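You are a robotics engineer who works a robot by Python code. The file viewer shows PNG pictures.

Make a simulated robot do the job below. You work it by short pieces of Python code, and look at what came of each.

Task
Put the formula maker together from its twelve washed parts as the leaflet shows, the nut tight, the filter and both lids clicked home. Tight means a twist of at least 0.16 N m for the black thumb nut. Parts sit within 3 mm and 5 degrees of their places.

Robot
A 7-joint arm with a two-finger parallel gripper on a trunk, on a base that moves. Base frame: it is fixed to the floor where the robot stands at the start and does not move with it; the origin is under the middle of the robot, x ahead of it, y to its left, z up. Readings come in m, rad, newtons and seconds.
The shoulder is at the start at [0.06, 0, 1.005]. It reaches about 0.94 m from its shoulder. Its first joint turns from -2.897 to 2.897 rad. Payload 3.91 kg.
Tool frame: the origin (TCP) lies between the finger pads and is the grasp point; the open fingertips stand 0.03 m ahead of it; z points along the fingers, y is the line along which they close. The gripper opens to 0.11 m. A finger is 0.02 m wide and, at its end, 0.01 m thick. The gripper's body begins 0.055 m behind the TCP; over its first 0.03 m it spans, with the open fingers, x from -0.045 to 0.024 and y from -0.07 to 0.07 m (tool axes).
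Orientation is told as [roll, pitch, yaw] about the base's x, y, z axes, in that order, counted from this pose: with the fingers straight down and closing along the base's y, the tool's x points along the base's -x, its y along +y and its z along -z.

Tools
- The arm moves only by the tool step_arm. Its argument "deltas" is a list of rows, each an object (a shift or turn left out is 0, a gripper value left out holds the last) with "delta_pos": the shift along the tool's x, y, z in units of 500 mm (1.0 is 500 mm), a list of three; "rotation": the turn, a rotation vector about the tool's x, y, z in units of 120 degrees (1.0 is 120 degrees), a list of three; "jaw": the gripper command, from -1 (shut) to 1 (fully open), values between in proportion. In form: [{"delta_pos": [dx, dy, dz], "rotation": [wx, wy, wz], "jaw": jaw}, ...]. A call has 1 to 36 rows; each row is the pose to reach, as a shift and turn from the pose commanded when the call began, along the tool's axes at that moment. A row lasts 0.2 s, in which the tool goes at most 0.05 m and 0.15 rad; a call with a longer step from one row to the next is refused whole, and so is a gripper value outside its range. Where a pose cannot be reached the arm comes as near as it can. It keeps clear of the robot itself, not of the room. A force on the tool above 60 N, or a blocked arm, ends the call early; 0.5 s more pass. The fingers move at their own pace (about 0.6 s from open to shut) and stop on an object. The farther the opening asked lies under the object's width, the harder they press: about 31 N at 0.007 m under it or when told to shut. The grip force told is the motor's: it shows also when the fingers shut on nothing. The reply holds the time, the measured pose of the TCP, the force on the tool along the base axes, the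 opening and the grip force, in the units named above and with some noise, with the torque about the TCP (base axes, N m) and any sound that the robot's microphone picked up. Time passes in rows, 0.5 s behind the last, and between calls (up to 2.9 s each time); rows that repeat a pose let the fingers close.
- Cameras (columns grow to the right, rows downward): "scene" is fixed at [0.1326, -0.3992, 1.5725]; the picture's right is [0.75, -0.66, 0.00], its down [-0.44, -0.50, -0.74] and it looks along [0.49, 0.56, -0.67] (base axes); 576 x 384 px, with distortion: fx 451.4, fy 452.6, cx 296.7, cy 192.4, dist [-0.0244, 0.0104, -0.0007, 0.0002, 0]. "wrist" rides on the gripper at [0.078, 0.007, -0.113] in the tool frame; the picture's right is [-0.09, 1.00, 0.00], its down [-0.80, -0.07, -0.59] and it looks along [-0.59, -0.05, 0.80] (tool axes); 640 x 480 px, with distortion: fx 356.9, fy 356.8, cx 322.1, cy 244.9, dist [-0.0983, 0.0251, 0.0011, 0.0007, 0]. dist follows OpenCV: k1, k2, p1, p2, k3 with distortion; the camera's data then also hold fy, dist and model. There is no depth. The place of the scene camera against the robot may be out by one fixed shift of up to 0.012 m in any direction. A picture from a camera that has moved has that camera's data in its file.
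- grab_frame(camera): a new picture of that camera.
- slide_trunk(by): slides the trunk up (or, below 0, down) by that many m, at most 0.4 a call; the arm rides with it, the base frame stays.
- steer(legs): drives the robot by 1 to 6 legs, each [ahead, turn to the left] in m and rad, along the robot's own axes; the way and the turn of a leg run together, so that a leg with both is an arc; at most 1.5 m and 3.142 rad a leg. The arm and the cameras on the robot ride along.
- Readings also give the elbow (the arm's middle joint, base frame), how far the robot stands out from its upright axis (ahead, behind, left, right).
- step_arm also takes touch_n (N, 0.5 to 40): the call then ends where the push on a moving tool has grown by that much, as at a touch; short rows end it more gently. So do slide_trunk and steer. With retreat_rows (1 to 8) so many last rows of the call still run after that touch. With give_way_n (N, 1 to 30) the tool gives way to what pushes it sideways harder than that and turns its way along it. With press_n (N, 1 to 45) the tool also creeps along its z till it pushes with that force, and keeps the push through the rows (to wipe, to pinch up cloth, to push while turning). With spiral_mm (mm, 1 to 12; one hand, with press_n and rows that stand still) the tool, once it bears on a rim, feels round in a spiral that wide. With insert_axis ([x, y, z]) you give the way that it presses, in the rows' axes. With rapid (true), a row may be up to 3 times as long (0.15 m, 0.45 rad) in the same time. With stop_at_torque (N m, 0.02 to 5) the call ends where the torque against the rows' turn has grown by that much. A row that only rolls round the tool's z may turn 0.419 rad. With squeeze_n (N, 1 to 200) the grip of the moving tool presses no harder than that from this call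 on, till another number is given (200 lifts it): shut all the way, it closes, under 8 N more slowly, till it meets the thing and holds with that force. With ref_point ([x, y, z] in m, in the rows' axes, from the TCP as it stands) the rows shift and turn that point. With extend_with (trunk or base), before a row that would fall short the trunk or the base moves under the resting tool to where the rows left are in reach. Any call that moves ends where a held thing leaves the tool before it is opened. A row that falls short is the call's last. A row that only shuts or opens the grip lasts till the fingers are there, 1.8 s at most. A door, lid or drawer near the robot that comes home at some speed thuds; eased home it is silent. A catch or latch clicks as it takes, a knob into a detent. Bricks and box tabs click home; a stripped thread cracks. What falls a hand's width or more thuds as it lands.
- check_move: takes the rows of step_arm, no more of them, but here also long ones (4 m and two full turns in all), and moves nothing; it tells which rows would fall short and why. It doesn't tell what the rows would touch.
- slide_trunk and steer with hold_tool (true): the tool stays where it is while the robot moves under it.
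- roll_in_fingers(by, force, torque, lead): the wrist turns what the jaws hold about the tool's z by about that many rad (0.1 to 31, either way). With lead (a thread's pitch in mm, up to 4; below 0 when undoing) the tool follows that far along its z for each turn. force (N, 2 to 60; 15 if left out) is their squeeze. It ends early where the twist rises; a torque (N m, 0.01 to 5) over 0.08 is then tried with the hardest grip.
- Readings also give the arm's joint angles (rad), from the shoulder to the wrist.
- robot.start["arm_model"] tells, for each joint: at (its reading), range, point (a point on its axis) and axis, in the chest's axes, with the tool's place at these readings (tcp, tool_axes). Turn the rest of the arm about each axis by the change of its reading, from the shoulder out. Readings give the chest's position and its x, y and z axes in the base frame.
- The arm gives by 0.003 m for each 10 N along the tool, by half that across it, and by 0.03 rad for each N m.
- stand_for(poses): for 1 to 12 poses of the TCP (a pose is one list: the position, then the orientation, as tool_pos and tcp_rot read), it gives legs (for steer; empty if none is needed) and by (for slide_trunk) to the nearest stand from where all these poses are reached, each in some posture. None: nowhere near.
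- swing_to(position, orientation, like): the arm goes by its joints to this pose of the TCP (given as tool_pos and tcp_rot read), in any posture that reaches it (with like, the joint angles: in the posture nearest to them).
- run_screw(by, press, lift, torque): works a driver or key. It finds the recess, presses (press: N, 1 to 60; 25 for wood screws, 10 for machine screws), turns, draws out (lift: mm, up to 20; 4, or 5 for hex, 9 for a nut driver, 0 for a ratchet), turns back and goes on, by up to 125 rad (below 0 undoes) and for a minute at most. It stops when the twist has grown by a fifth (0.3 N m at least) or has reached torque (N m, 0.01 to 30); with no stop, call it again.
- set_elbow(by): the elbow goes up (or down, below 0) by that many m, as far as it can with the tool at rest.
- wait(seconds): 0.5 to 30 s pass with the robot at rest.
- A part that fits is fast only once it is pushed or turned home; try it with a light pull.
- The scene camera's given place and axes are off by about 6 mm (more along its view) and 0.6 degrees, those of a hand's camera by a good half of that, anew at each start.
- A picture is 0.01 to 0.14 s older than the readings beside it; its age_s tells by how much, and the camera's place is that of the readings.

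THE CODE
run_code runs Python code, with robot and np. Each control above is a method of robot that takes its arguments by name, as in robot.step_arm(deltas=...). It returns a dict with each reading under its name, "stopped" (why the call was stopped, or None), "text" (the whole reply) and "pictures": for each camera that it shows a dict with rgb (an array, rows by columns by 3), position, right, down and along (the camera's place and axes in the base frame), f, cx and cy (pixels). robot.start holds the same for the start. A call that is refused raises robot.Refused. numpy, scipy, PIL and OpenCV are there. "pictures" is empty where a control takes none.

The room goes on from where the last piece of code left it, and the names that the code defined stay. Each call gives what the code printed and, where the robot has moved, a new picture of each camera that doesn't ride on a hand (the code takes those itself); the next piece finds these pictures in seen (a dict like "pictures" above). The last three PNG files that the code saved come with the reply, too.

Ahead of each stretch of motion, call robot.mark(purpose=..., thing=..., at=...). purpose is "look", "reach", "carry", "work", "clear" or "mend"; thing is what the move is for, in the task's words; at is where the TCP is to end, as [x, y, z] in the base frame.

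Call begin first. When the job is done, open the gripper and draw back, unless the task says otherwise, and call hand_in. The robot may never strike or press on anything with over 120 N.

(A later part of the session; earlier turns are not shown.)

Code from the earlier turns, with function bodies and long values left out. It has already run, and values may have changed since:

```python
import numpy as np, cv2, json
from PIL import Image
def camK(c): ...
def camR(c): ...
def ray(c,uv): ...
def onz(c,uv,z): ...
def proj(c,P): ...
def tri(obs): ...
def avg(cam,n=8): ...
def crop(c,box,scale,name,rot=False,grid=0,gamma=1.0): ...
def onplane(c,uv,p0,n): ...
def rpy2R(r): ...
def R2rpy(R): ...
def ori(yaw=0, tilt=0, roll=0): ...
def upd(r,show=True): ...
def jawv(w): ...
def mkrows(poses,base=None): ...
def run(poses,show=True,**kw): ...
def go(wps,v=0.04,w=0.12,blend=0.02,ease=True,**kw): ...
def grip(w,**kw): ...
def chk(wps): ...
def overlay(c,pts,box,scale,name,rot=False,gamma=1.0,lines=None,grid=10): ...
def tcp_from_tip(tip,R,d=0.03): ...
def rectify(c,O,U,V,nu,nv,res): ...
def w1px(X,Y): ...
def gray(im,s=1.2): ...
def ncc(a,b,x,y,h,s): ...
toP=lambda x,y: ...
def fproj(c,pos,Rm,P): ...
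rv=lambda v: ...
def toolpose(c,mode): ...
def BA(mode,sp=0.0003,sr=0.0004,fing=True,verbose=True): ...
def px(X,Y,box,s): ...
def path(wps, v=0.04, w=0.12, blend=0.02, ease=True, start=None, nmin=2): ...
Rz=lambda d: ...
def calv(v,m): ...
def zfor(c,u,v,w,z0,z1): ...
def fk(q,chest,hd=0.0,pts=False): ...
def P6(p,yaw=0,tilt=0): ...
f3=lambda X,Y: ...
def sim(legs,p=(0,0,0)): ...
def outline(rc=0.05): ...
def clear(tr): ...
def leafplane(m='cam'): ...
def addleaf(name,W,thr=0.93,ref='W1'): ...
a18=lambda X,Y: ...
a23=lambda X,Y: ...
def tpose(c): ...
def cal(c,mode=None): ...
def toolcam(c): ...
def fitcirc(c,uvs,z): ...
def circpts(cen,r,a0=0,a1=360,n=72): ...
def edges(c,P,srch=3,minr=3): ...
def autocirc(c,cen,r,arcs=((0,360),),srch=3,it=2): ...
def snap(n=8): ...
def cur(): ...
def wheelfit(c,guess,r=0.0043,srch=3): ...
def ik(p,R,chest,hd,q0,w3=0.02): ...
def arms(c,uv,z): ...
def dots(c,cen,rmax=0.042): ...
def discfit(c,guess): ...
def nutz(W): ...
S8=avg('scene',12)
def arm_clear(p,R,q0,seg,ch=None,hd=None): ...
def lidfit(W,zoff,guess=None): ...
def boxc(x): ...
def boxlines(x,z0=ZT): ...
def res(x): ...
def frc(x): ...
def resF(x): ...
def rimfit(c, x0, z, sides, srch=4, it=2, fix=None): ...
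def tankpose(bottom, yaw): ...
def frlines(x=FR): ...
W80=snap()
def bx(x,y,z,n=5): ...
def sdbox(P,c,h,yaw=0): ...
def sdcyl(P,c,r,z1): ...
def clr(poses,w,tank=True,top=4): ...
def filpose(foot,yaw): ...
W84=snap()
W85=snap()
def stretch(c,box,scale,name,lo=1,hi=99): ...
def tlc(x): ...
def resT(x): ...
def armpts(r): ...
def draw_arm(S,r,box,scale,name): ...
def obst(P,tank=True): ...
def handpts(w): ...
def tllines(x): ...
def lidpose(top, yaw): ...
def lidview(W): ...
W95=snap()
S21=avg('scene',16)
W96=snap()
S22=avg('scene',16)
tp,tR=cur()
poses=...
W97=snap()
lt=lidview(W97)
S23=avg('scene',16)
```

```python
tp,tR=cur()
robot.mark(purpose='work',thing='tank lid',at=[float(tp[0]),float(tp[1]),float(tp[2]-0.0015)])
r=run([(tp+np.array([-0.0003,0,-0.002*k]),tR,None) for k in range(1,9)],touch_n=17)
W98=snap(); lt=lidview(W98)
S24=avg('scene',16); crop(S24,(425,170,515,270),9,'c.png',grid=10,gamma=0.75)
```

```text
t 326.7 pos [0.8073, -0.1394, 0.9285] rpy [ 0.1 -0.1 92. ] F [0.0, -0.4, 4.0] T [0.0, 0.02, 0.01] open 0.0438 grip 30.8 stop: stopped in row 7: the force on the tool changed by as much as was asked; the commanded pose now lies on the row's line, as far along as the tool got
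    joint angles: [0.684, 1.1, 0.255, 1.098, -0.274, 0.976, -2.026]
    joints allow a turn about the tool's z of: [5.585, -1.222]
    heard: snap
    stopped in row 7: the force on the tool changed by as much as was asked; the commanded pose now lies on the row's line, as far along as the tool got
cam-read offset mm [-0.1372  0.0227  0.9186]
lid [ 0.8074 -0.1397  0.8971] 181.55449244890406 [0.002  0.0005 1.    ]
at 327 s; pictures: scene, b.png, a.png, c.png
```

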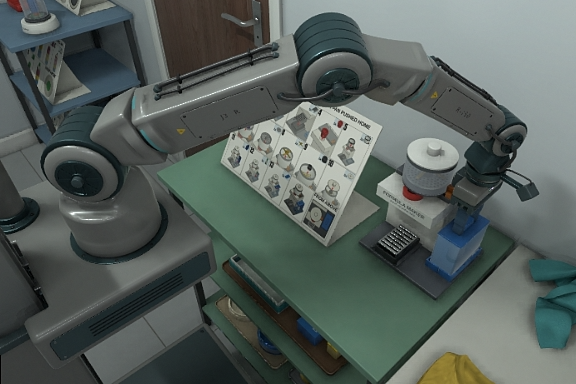

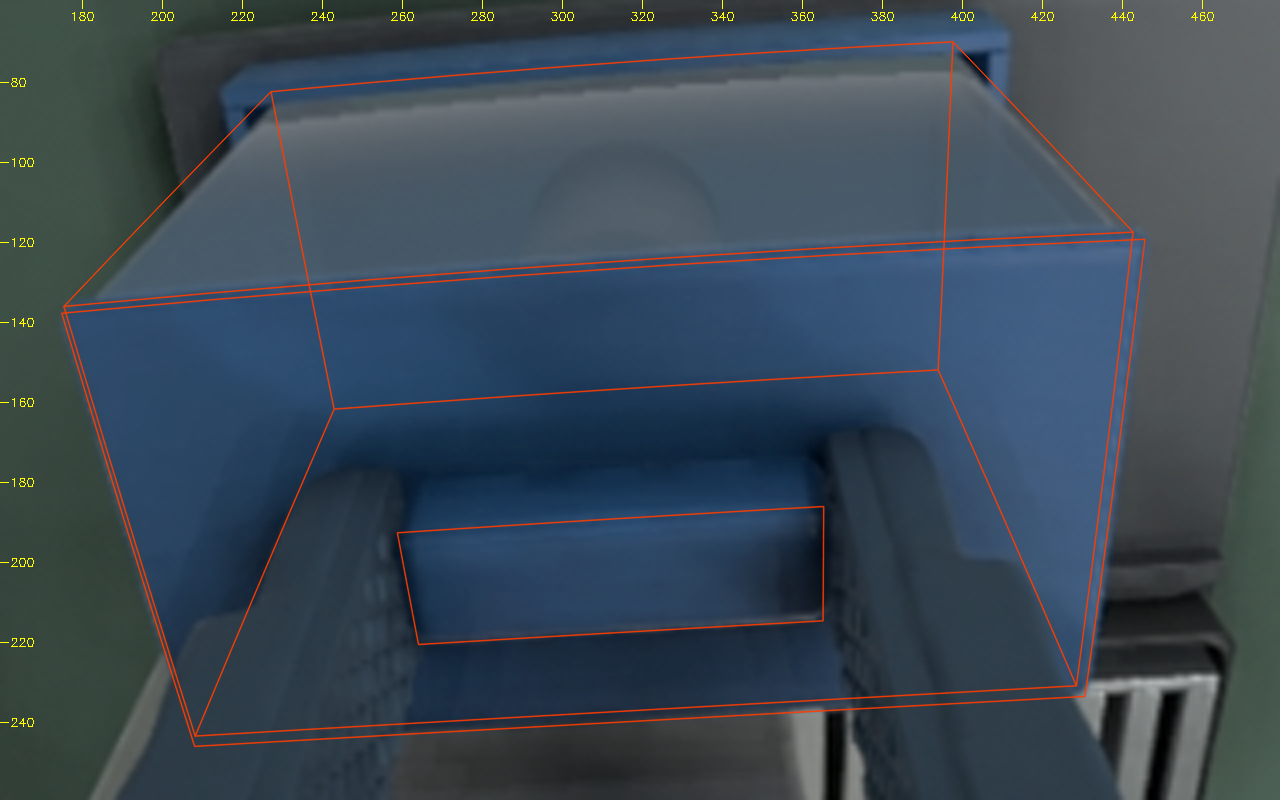

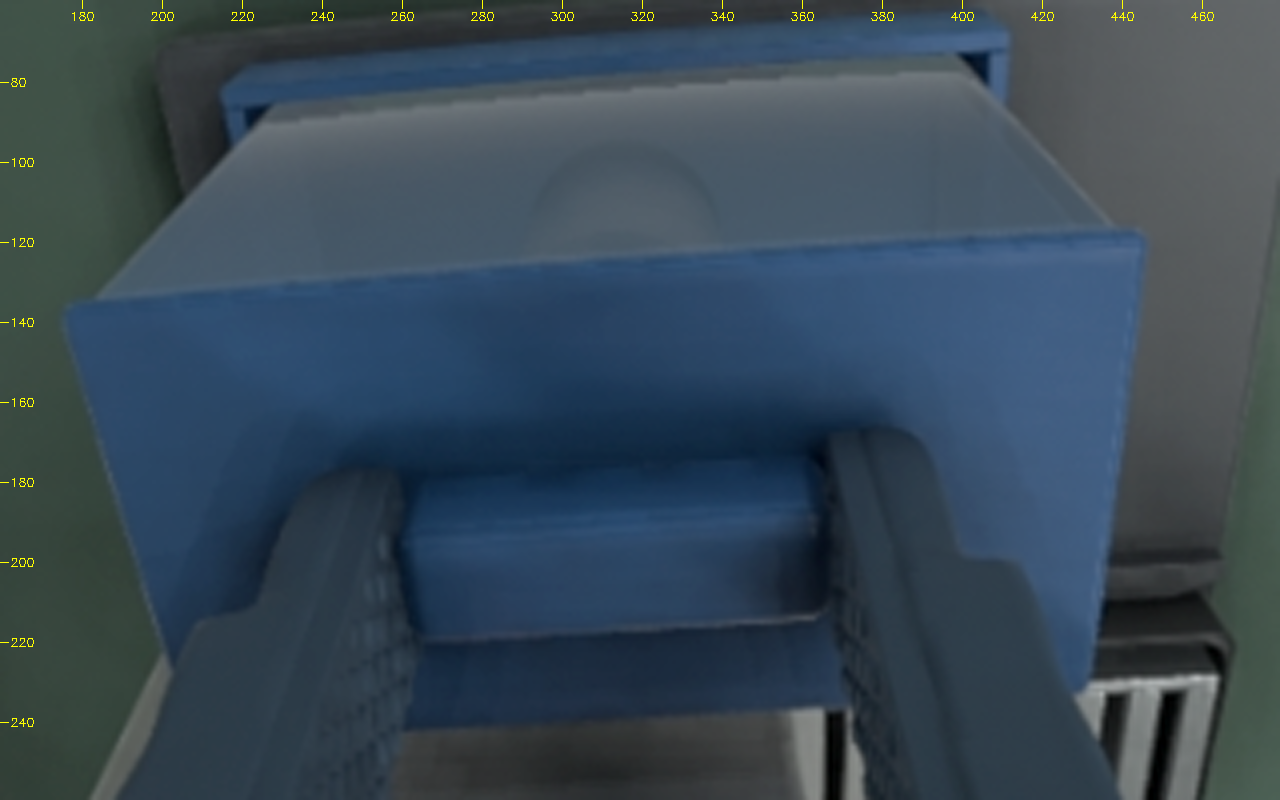

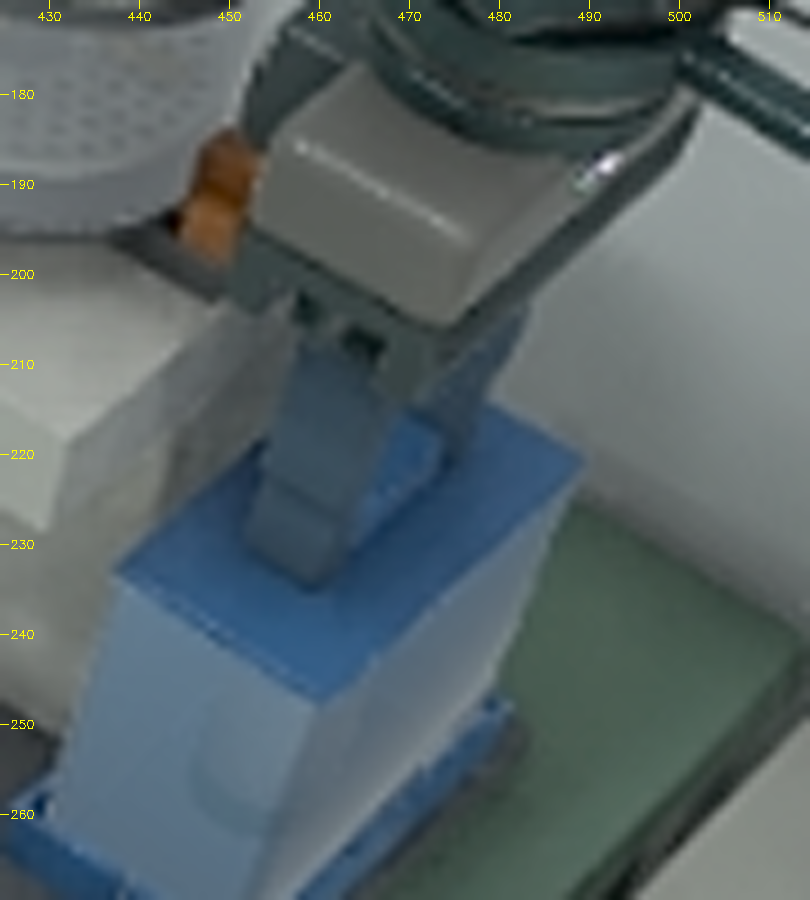

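```python
tp,tR=cur()
r=run([(tp+np.array([-0.0003,-0.0002,dz]),tR,None) for dz in (0.003,0.0055,0.0055,0.0055,0.0055)])
W99=snap(); lt=lidview(W99)
a=W98['rgb'][40:280,150:500].astype(float); b_=W99['rgb'][40:280,150:500].astype(float)
Image.fromarray(cv2.resize(np.clip(128+4*(b_-a),0,255).astype(np.uint8),None,fx=3,fy=3)).save('c.png')
```

```text
t 327.7 pos [0.808, -0.1404, 0.9328] rpy [ 0.  -0.1 91.9] F [0.1, -0.5, -1.5] T [0.03, 0.03, 0.01] open 0.0438 grip 30.8 stop: None
    mean force: [-0.04, -0.29, -1.97]
    joint angles: [0.688, 1.093, 0.257, 1.103, -0.272, 0.979, -2.028]
    joints allow a turn about the tool's z of: [5.585, -1.222]
cam-read offset mm [-1.4163  0.4665  0.3539]
lid [ 0.8075 -0.1405  0.9011] 181.5117326130316 [0.0006 0.0003 1.    ]
at 328 s; pictures: scene, b.png, a.png, c.png
```

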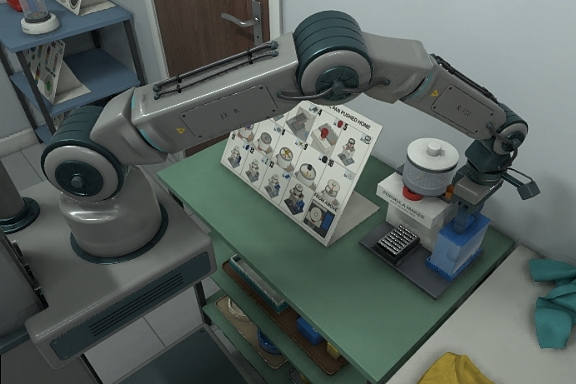

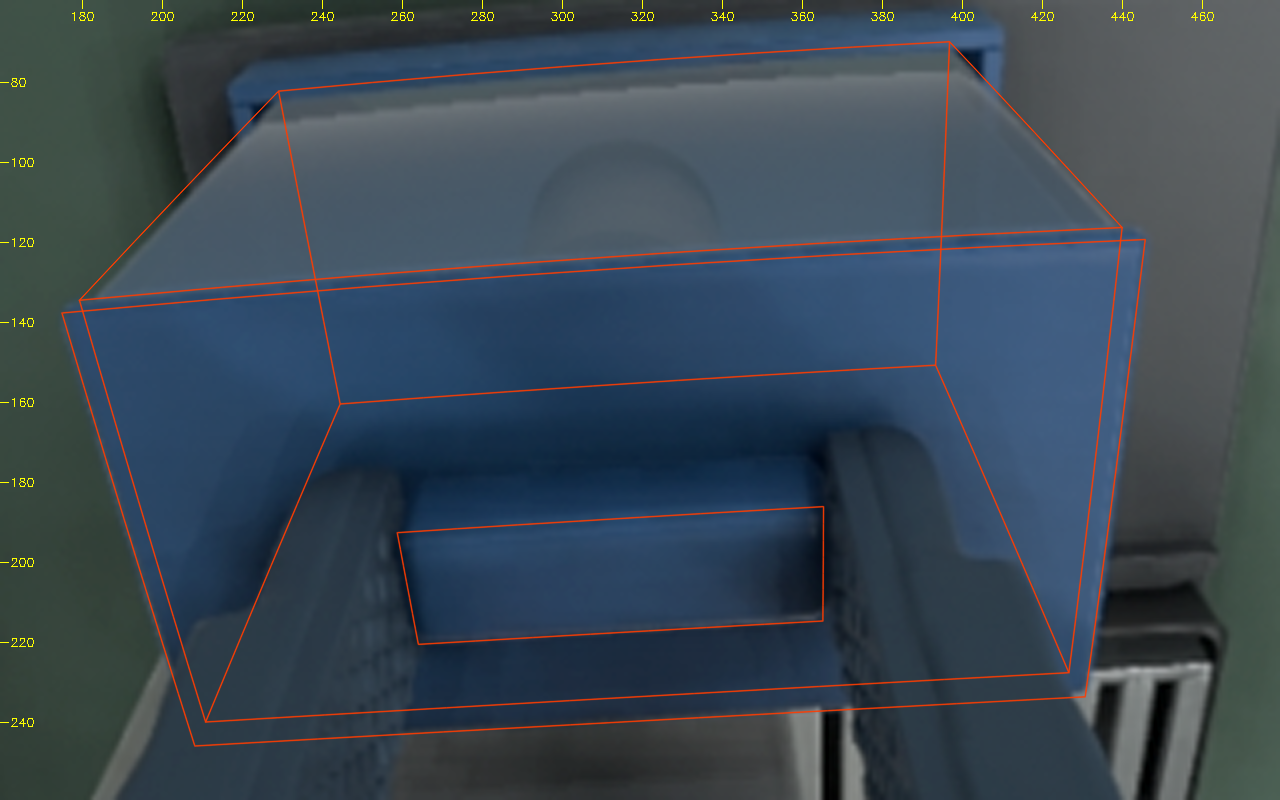

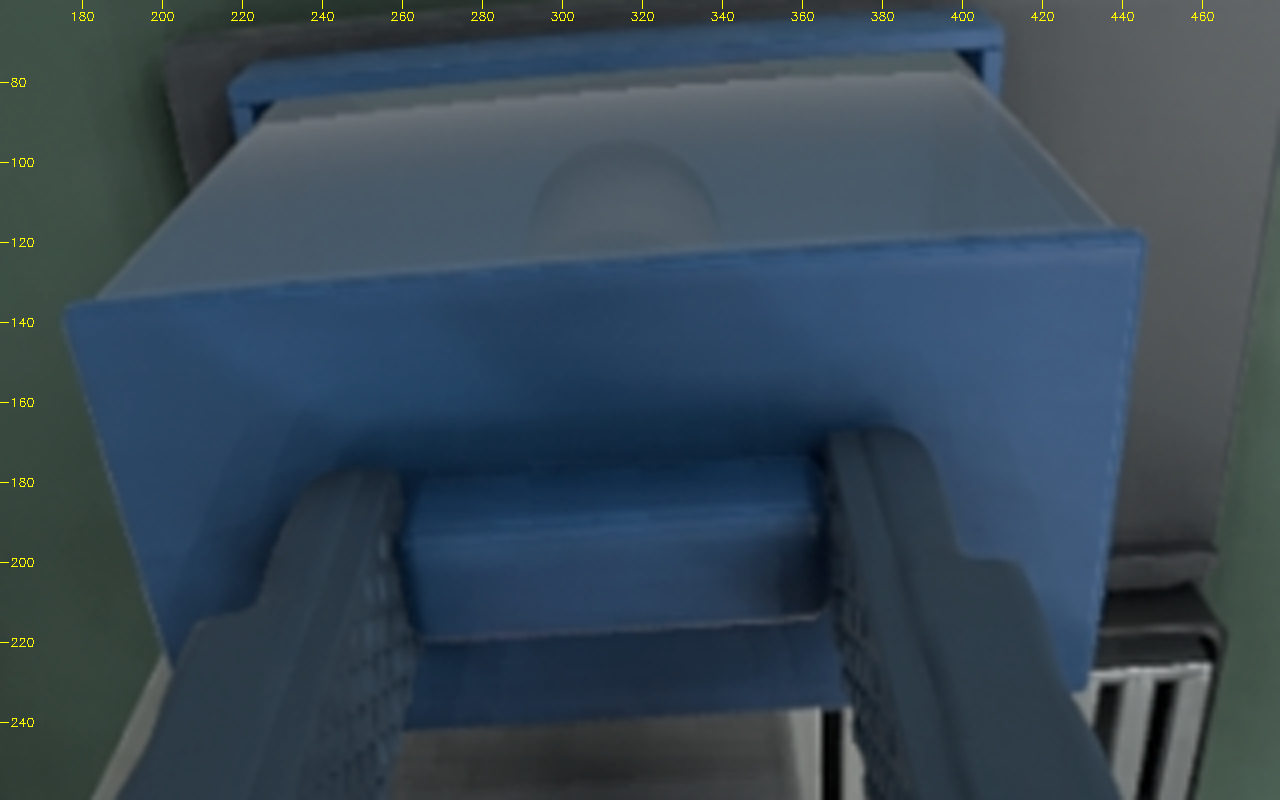

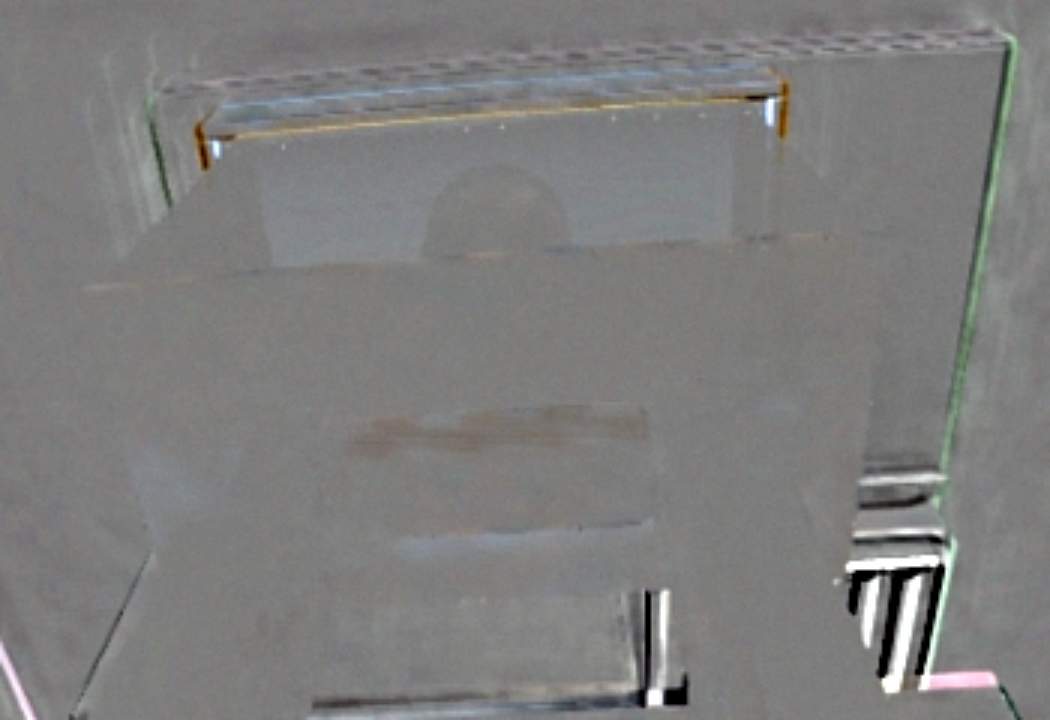

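```python
tp,tR=cur()
r=run([(tp+np.array([-0.0004,0.0001,-dz]),tR,None) for dz in (0.002,0.004,0.006,0.0075)],touch_n=3)
W100=snap(); lt=lidview(W100)
assert lt[2]<0.8995
p,R=cur()
pE=np.array([0.60,-0.13,1.08]); RE=ori(22,12)
robot.mark(purpose='clear',thing='tank lid',at=[float(a) for a in pE])
r=grip(0.062)
wps=[(p+np.array([0,-0.004,0.035]),R,None,0.02),(np.array([0.79,-0.185,1.06]),ori(85,0),None),(pE,RE,None)]
P_=path(wps,v=0.04,w=0.13,blend=0.03); cl=clr(P_,0.062,tank=False,top=3); print(cl)
assert cl[0][1]>4
r=run(P_)
W101=snap(); crop(W101,(0,0,640,330),2,'a.png',gamma=0.8,grid=40)
S25=avg('scene',20); crop(S25,(345,120,525,310),5,'b.png',grid=10,gamma=0.8); crop(S25,(0,0,576,384),2,'c.png')
```

```text
t 329.2 pos [0.8061, -0.1404, 0.9298] rpy [ 0.  -0.1 92. ] F [-0.7, 0.1, 0.9] T [-0.02, 0.08, 0.02] open 0.0438 grip 30.9 stop: stopped in row 4: the force on the tool changed by as much as was asked; the commanded pose now lies on the row's line, as far along as the tool got
    joint angles: [0.688, 1.098, 0.255, 1.103, -0.274, 0.974, -2.028]
    joints allow a turn about the tool's z of: [5.585, -1.222]
    stopped in row 4: the force on the tool changed by as much as was asked; the commanded pose now lies on the row's line, as far along as the tool got
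cam-read offset mm [-0.1002  1.1272 -0.8441]
lid [ 0.8062 -0.1401  0.8975] 181.53880437301672 [ 0.0019 -0.0004  1.    ]
t 329.7 pos [0.8061, -0.1404, 0.9296] rpy [ 0.1 -0.1 92. ] F [0.0, -0.3, 0.3] T [0.02, -0.01, 0.03] open 0.062 grip 0.0 stop: None
    mean force: [0.07, 0.2, 0.44]
    joint angles: [0.686, 1.1, 0.255, 1.101, -0.274, 0.974, -2.028]
    joints allow a turn about the tool's z of: [5.585, -1.222]
[(('block', 'tub'), np.float64(10.0)), (('block', 'lug'), np.float64(11.6)), (('rail', 'lug'), np.float64(18.3))]
t 333.2 pos [0.5997, -0.1258, 1.0787] rpy [ -0.2 -12.4  22.2] F [-0.4, -0.4, 0.4] T [0.02, -0.01, -0.03] open 0.062 grip 0.0 stop: None
    joint angles: [0.981, 0.433, 0.162, 1.899, 0.201, 0.747, -1.375]
    joints allow a turn about the tool's z of: [5.061, -2.618]
cam-read offset mm [-0.6373  0.4327 -0.8072]
at 333 s; pictures: scene, a.png, b.png, c.png
```

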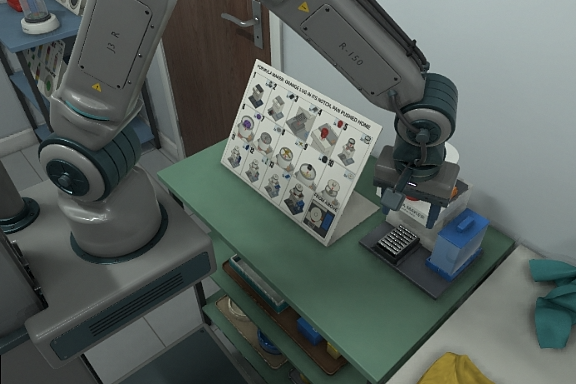

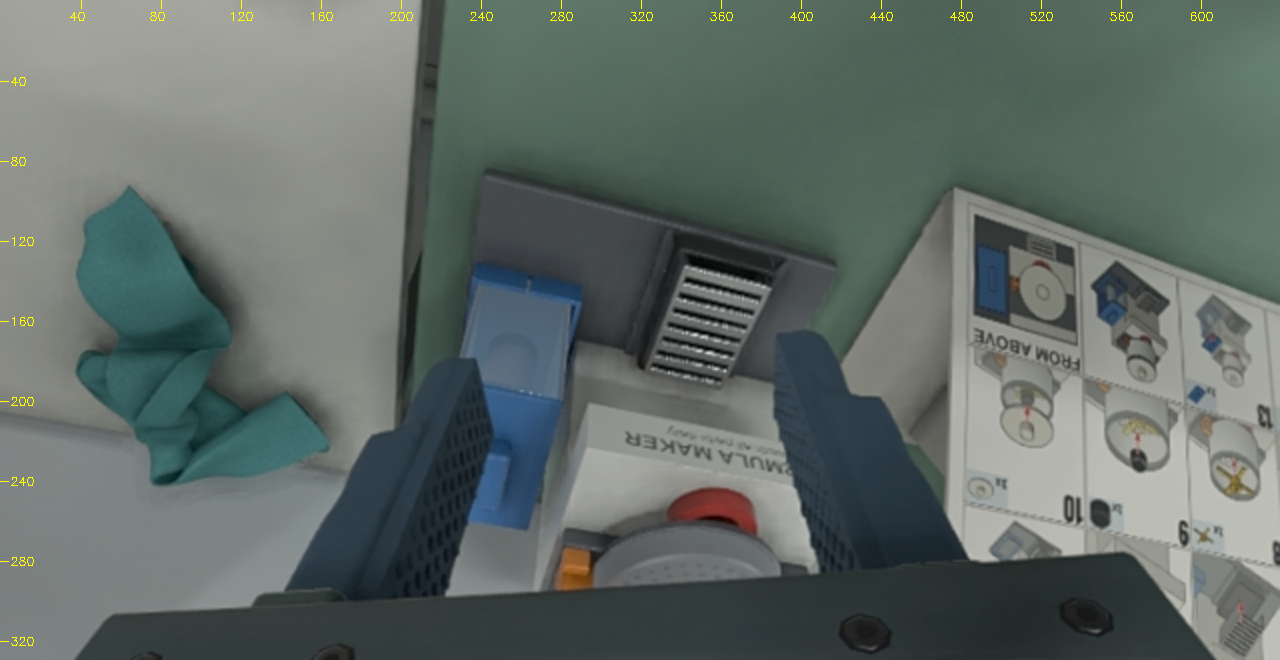

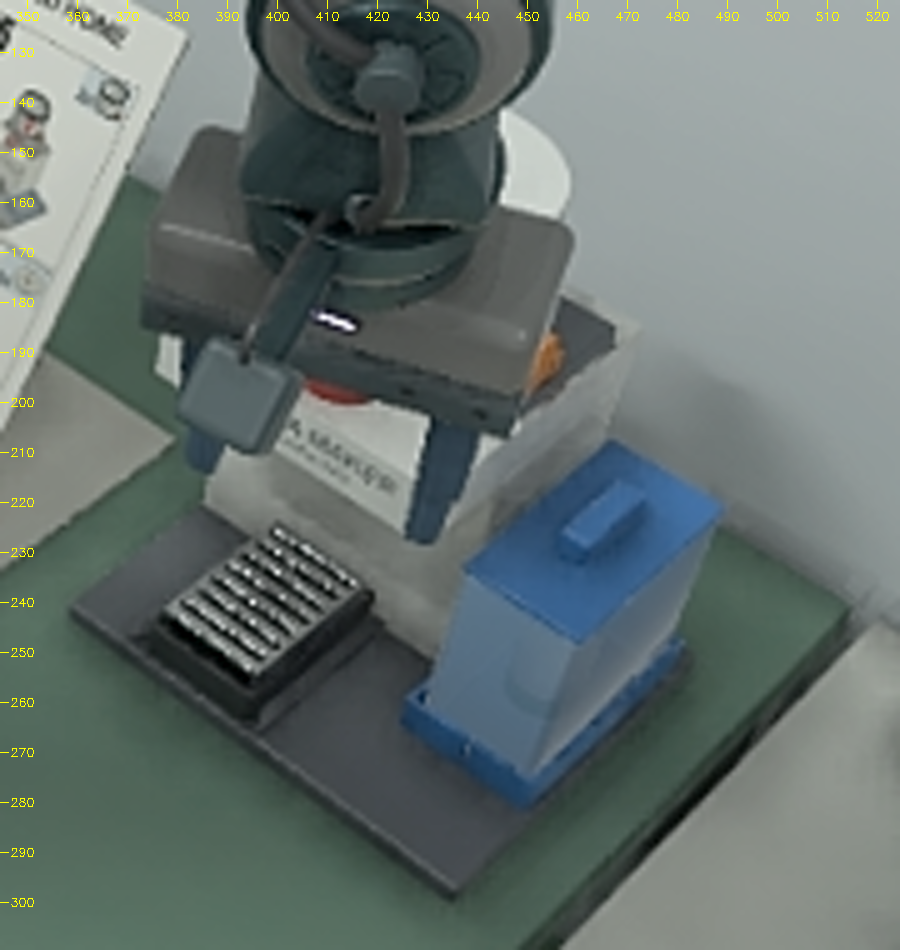

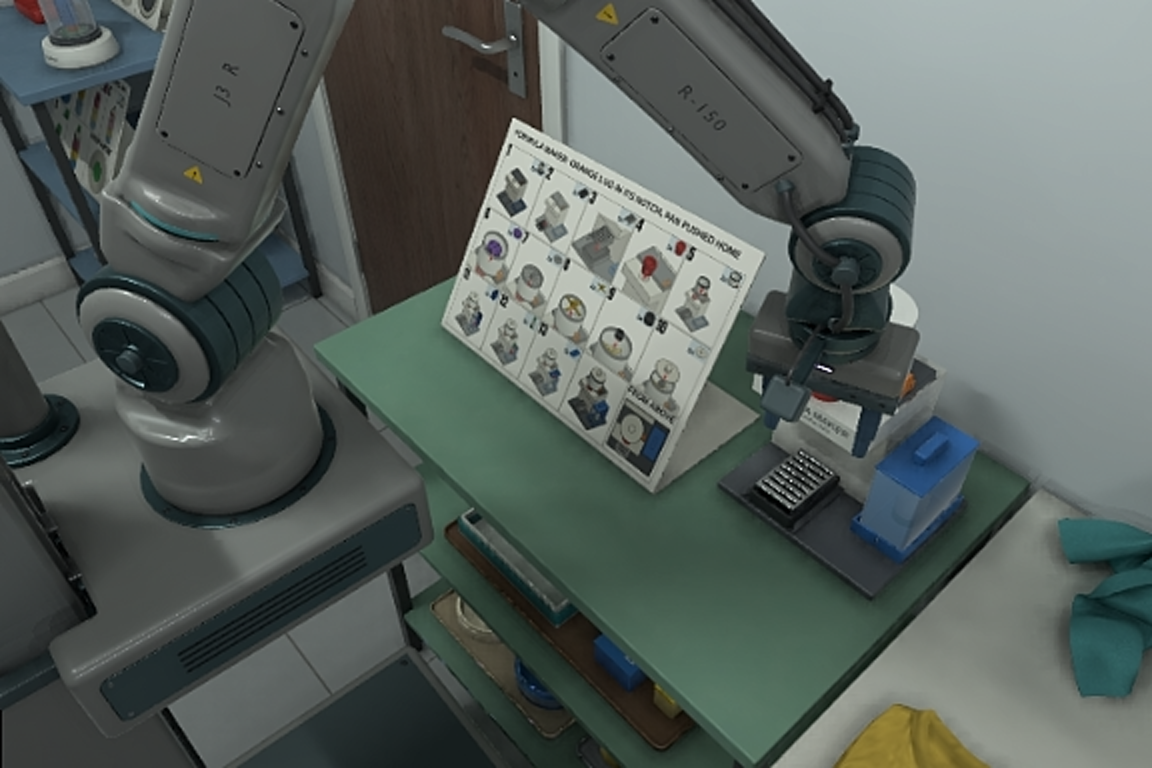

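```python
W102=snap(n=20)
crop(W102,(300,100,420,210),8,'a.png',gamma=0.7,grid=10,rot=False)
crop(W102,(478,95,600,200),8,'b.png',gamma=0.8,rot=True)
a=S8['rgb'][40:330,200:540].astype(float); b_=S25['rgb'][40:330,200:540].astype(float); b_*=np.median(a/(b_+1))
Image.fromarray(cv2.resize(np.clip(128+2*(b_-a),0,255).astype(np.uint8),None,fx=3,fy=3)).save('c.png')
tp,tR=cur(); print(tp,clr([(tp,tR)],0.062,top=3))
```

```text
cam-read offset mm [-0.6373  0.4327 -0.8072]
[ 0.5994 -0.1256  1.0783] [(('finger', 'body'), np.float64(154.8)), (('finger', 'tub'), np.float64(156.0)), (('block', 'tub'), np.float64(174.5))]
at 333 s; pictures: a.png, b.png, c.png
```

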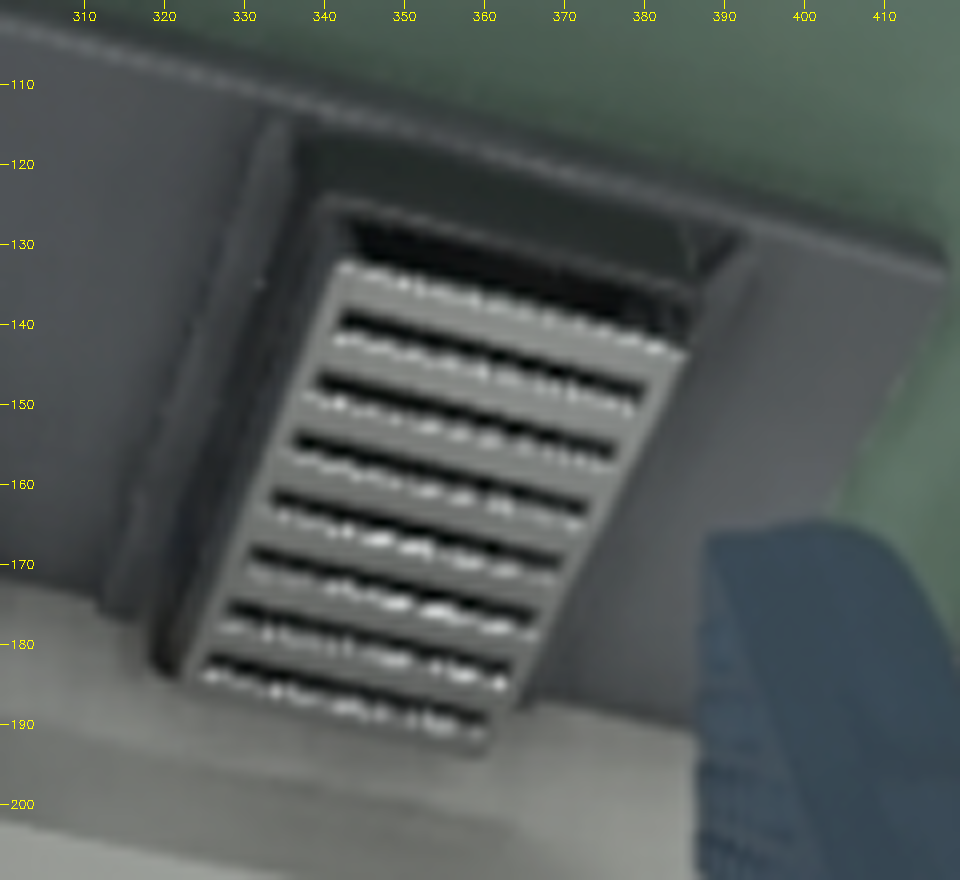

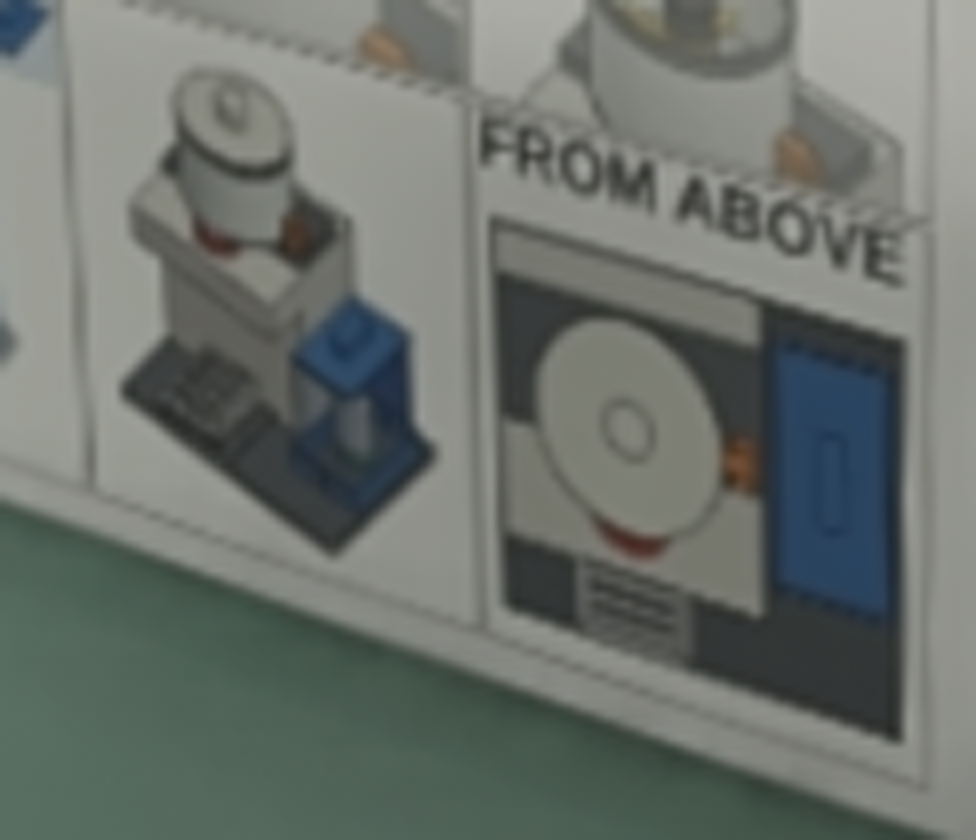

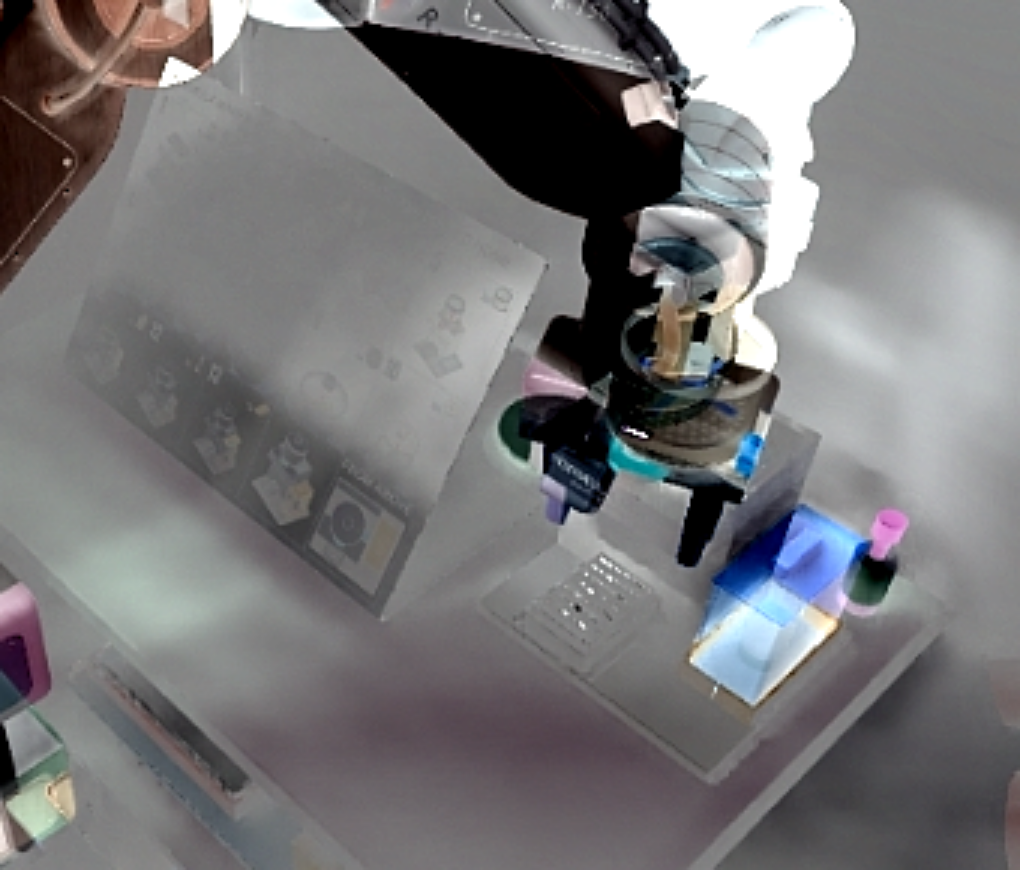

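```python
crop(S25,(365,215,430,275),15,'a.png',gamma=0.7,grid=5)
c=cal(W102); s=cal(S25)
for nm,a,b in [('grate FR',(341,131),(395,254.3)),('grate FL',(385.5,143.5),(377.3,241.7)),('grate BR',(322.3,185.5),(416.8,235.7)),('grate BL',(360,194),(399.5,224.2)),('pan FR',(338.5,124),(394.5,258)),('pan FL',(388.5,136.5),(374.5,243.5)),('pan BR',(318,182),(419.5,238))]:
    print(nm,tri([(c,a),(s,b)]))
```

```text
grate FR (array([ 0.6954, -0.0644,  0.829 ]), [0.4, 0.4])
grate FL (array([ 0.7017, -0.0087,  0.8179]), [1.1, 1.1])
grate BR (array([ 0.7794, -0.0584,  0.8218]), [0.1, 0.1])
grate BL (array([ 0.7896, -0.0023,  0.8078]), [0.7, 0.7])
pan FR (array([ 0.6906, -0.0684,  0.8242]), [0.8, 0.8])
pan FL (array([ 0.6896, -0.011 ,  0.8227]), [0.6, 0.6])
pan BR (array([ 0.7808, -0.0643,  0.817 ]), [1.5, 1.5])
at 333 s; pictures: a.png
```

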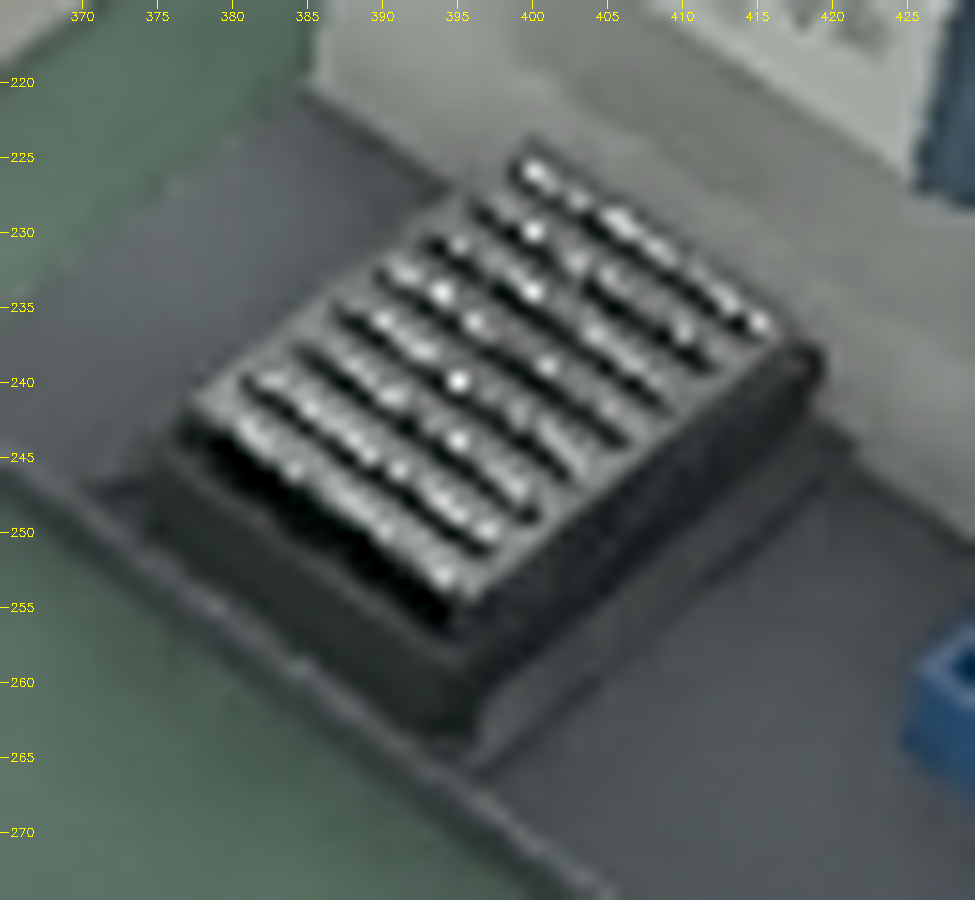

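```python
crop(W84,(340,45,470,145),8,'a.png',gamma=0.7,grid=10)
crop(W85,(400,110,495,215),9,'b.png',gamma=0.7,grid=10)
crop(W80,(470,0,560,110),8,'c.png',gamma=0.7,grid=10)
for z in (0.818,0.821):
    print(z,[onz(c,u,z).round(4) for u in [(341,131),(385.5,143.5),(322.3,185.5),(360,194)]])
    print(z,[onz(s,u,z).round(4) for u in [(395.7,254.7),(377,241.5),(417,236),(399.5,223.7)]])
```

```text
0.818 [array([ 0.7018, -0.0619,  0.818 ]), array([ 0.7013, -0.0077,  0.818 ]), array([ 0.7822, -0.0573,  0.818 ]), array([ 0.781 , -0.0063,  0.818 ])]
0.818 [array([ 0.7037, -0.061 ,  0.818 ]), array([ 0.7019, -0.0089,  0.818 ]), array([ 0.7824, -0.0576,  0.818 ]), array([ 0.7826, -0.0069,  0.818 ])]
0.821 [array([ 0.7002, -0.0627,  0.821 ]), array([ 0.6997, -0.009 ,  0.821 ]), array([ 0.7798, -0.0581,  0.821 ]), array([ 0.7787, -0.0075,  0.821 ])]
0.821 [array([ 0.7015, -0.0623,  0.821 ]), array([ 0.6996, -0.0105,  0.821 ]), array([ 0.7798, -0.0589,  0.821 ]), array([ 0.78  , -0.0084,  0.821 ])]
at 333 s; pictures: a.png, b.png, c.png
```

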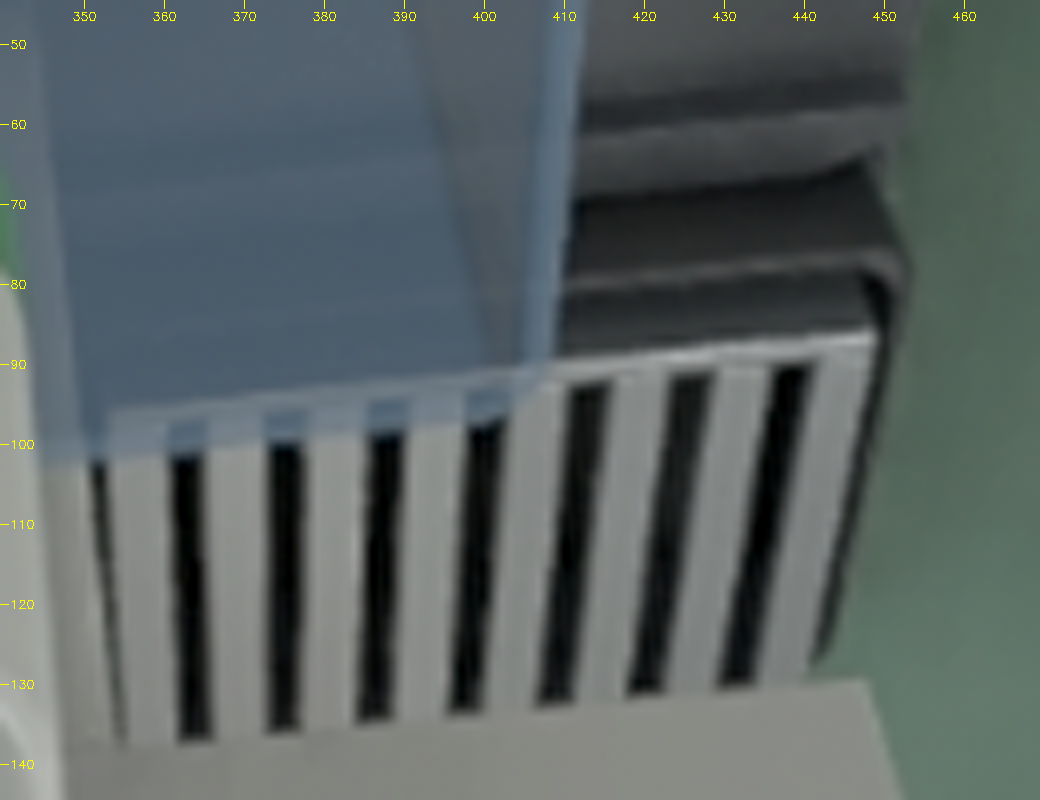

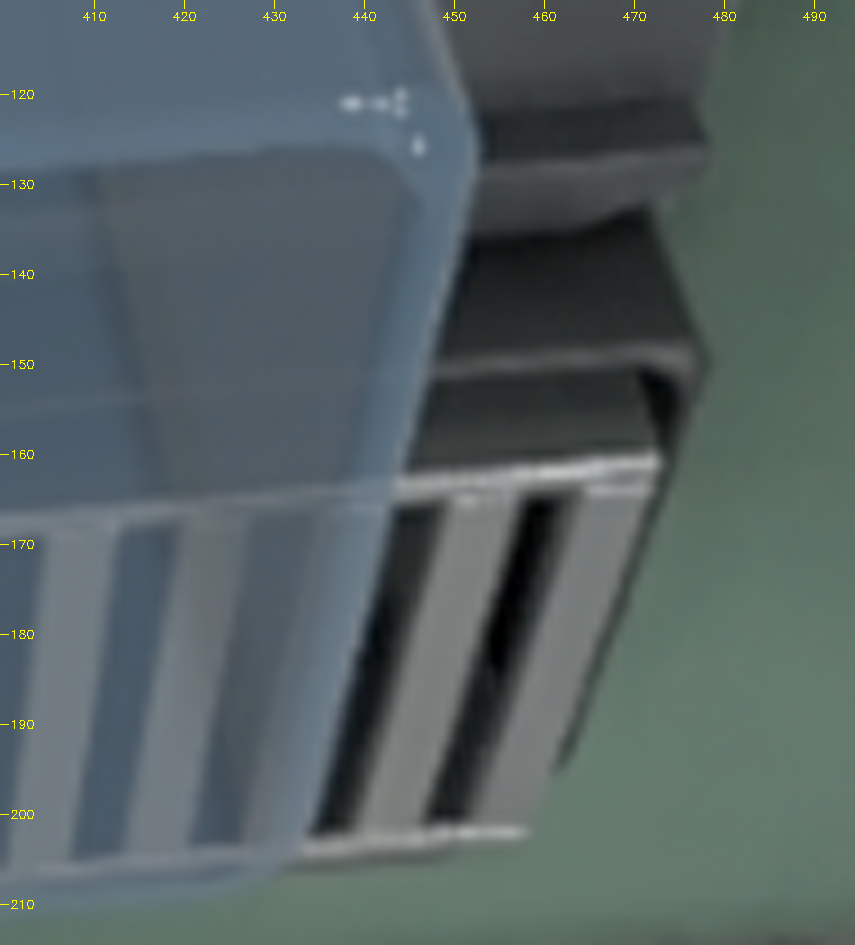

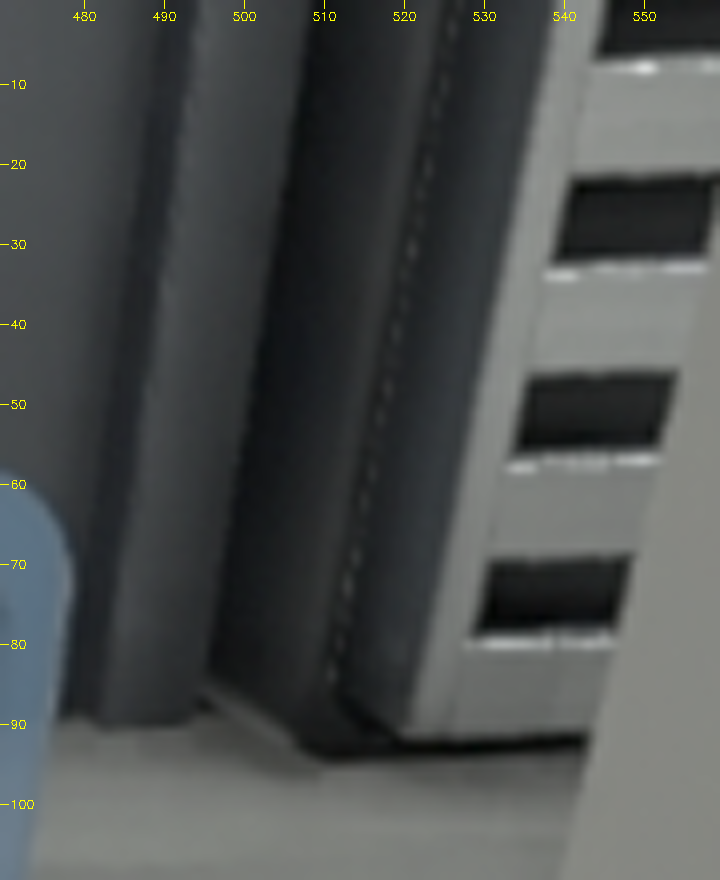

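```python
c84,c85,c80=cal(W84),cal(W85),cal(W80)
print('grate FR',tri([(c,(341,131)),(c84,(449,86.5)),(c85,(473,160.7))]))
print('grate BR',tri([(c,(322.3,185.5)),(c84,(353,96)),(c80,(520,92))]))
print('grate FL',tri([(c,(385.5,143.5)),(c85,(458,202.2))]))
print('pan FR',tri([(c,(338.5,124)),(c84,(454,76)),(c85,(479,147.5))]))
print('pan BR',tri([(c,(318,183)),(c80,(507,94.7))]))
print('column foot',onz(c80,(487,90),0.7949))
```

```text
grate FR (array([ 0.7005, -0.0625,  0.821 ]), [0.3, 0.9, 0.7])
grate BR (array([ 0.781 , -0.0584,  0.8184]), [1.1, 0.2, 1.2])
grate FL (array([ 0.6988, -0.0098,  0.821 ]), [1.0, 1.0])
pan FR (array([ 0.6961, -0.0672,  0.8142]), [0.7, 0.6, 1.0])
pan BR (array([ 0.7836, -0.0629,  0.8127]), [0.6, 0.6])
column foot [ 0.785  -0.0672  0.7949]
at 333 s; pictures: none, as the robot has not moved
```

Request:
hand_in()

```text
Handed in.
```

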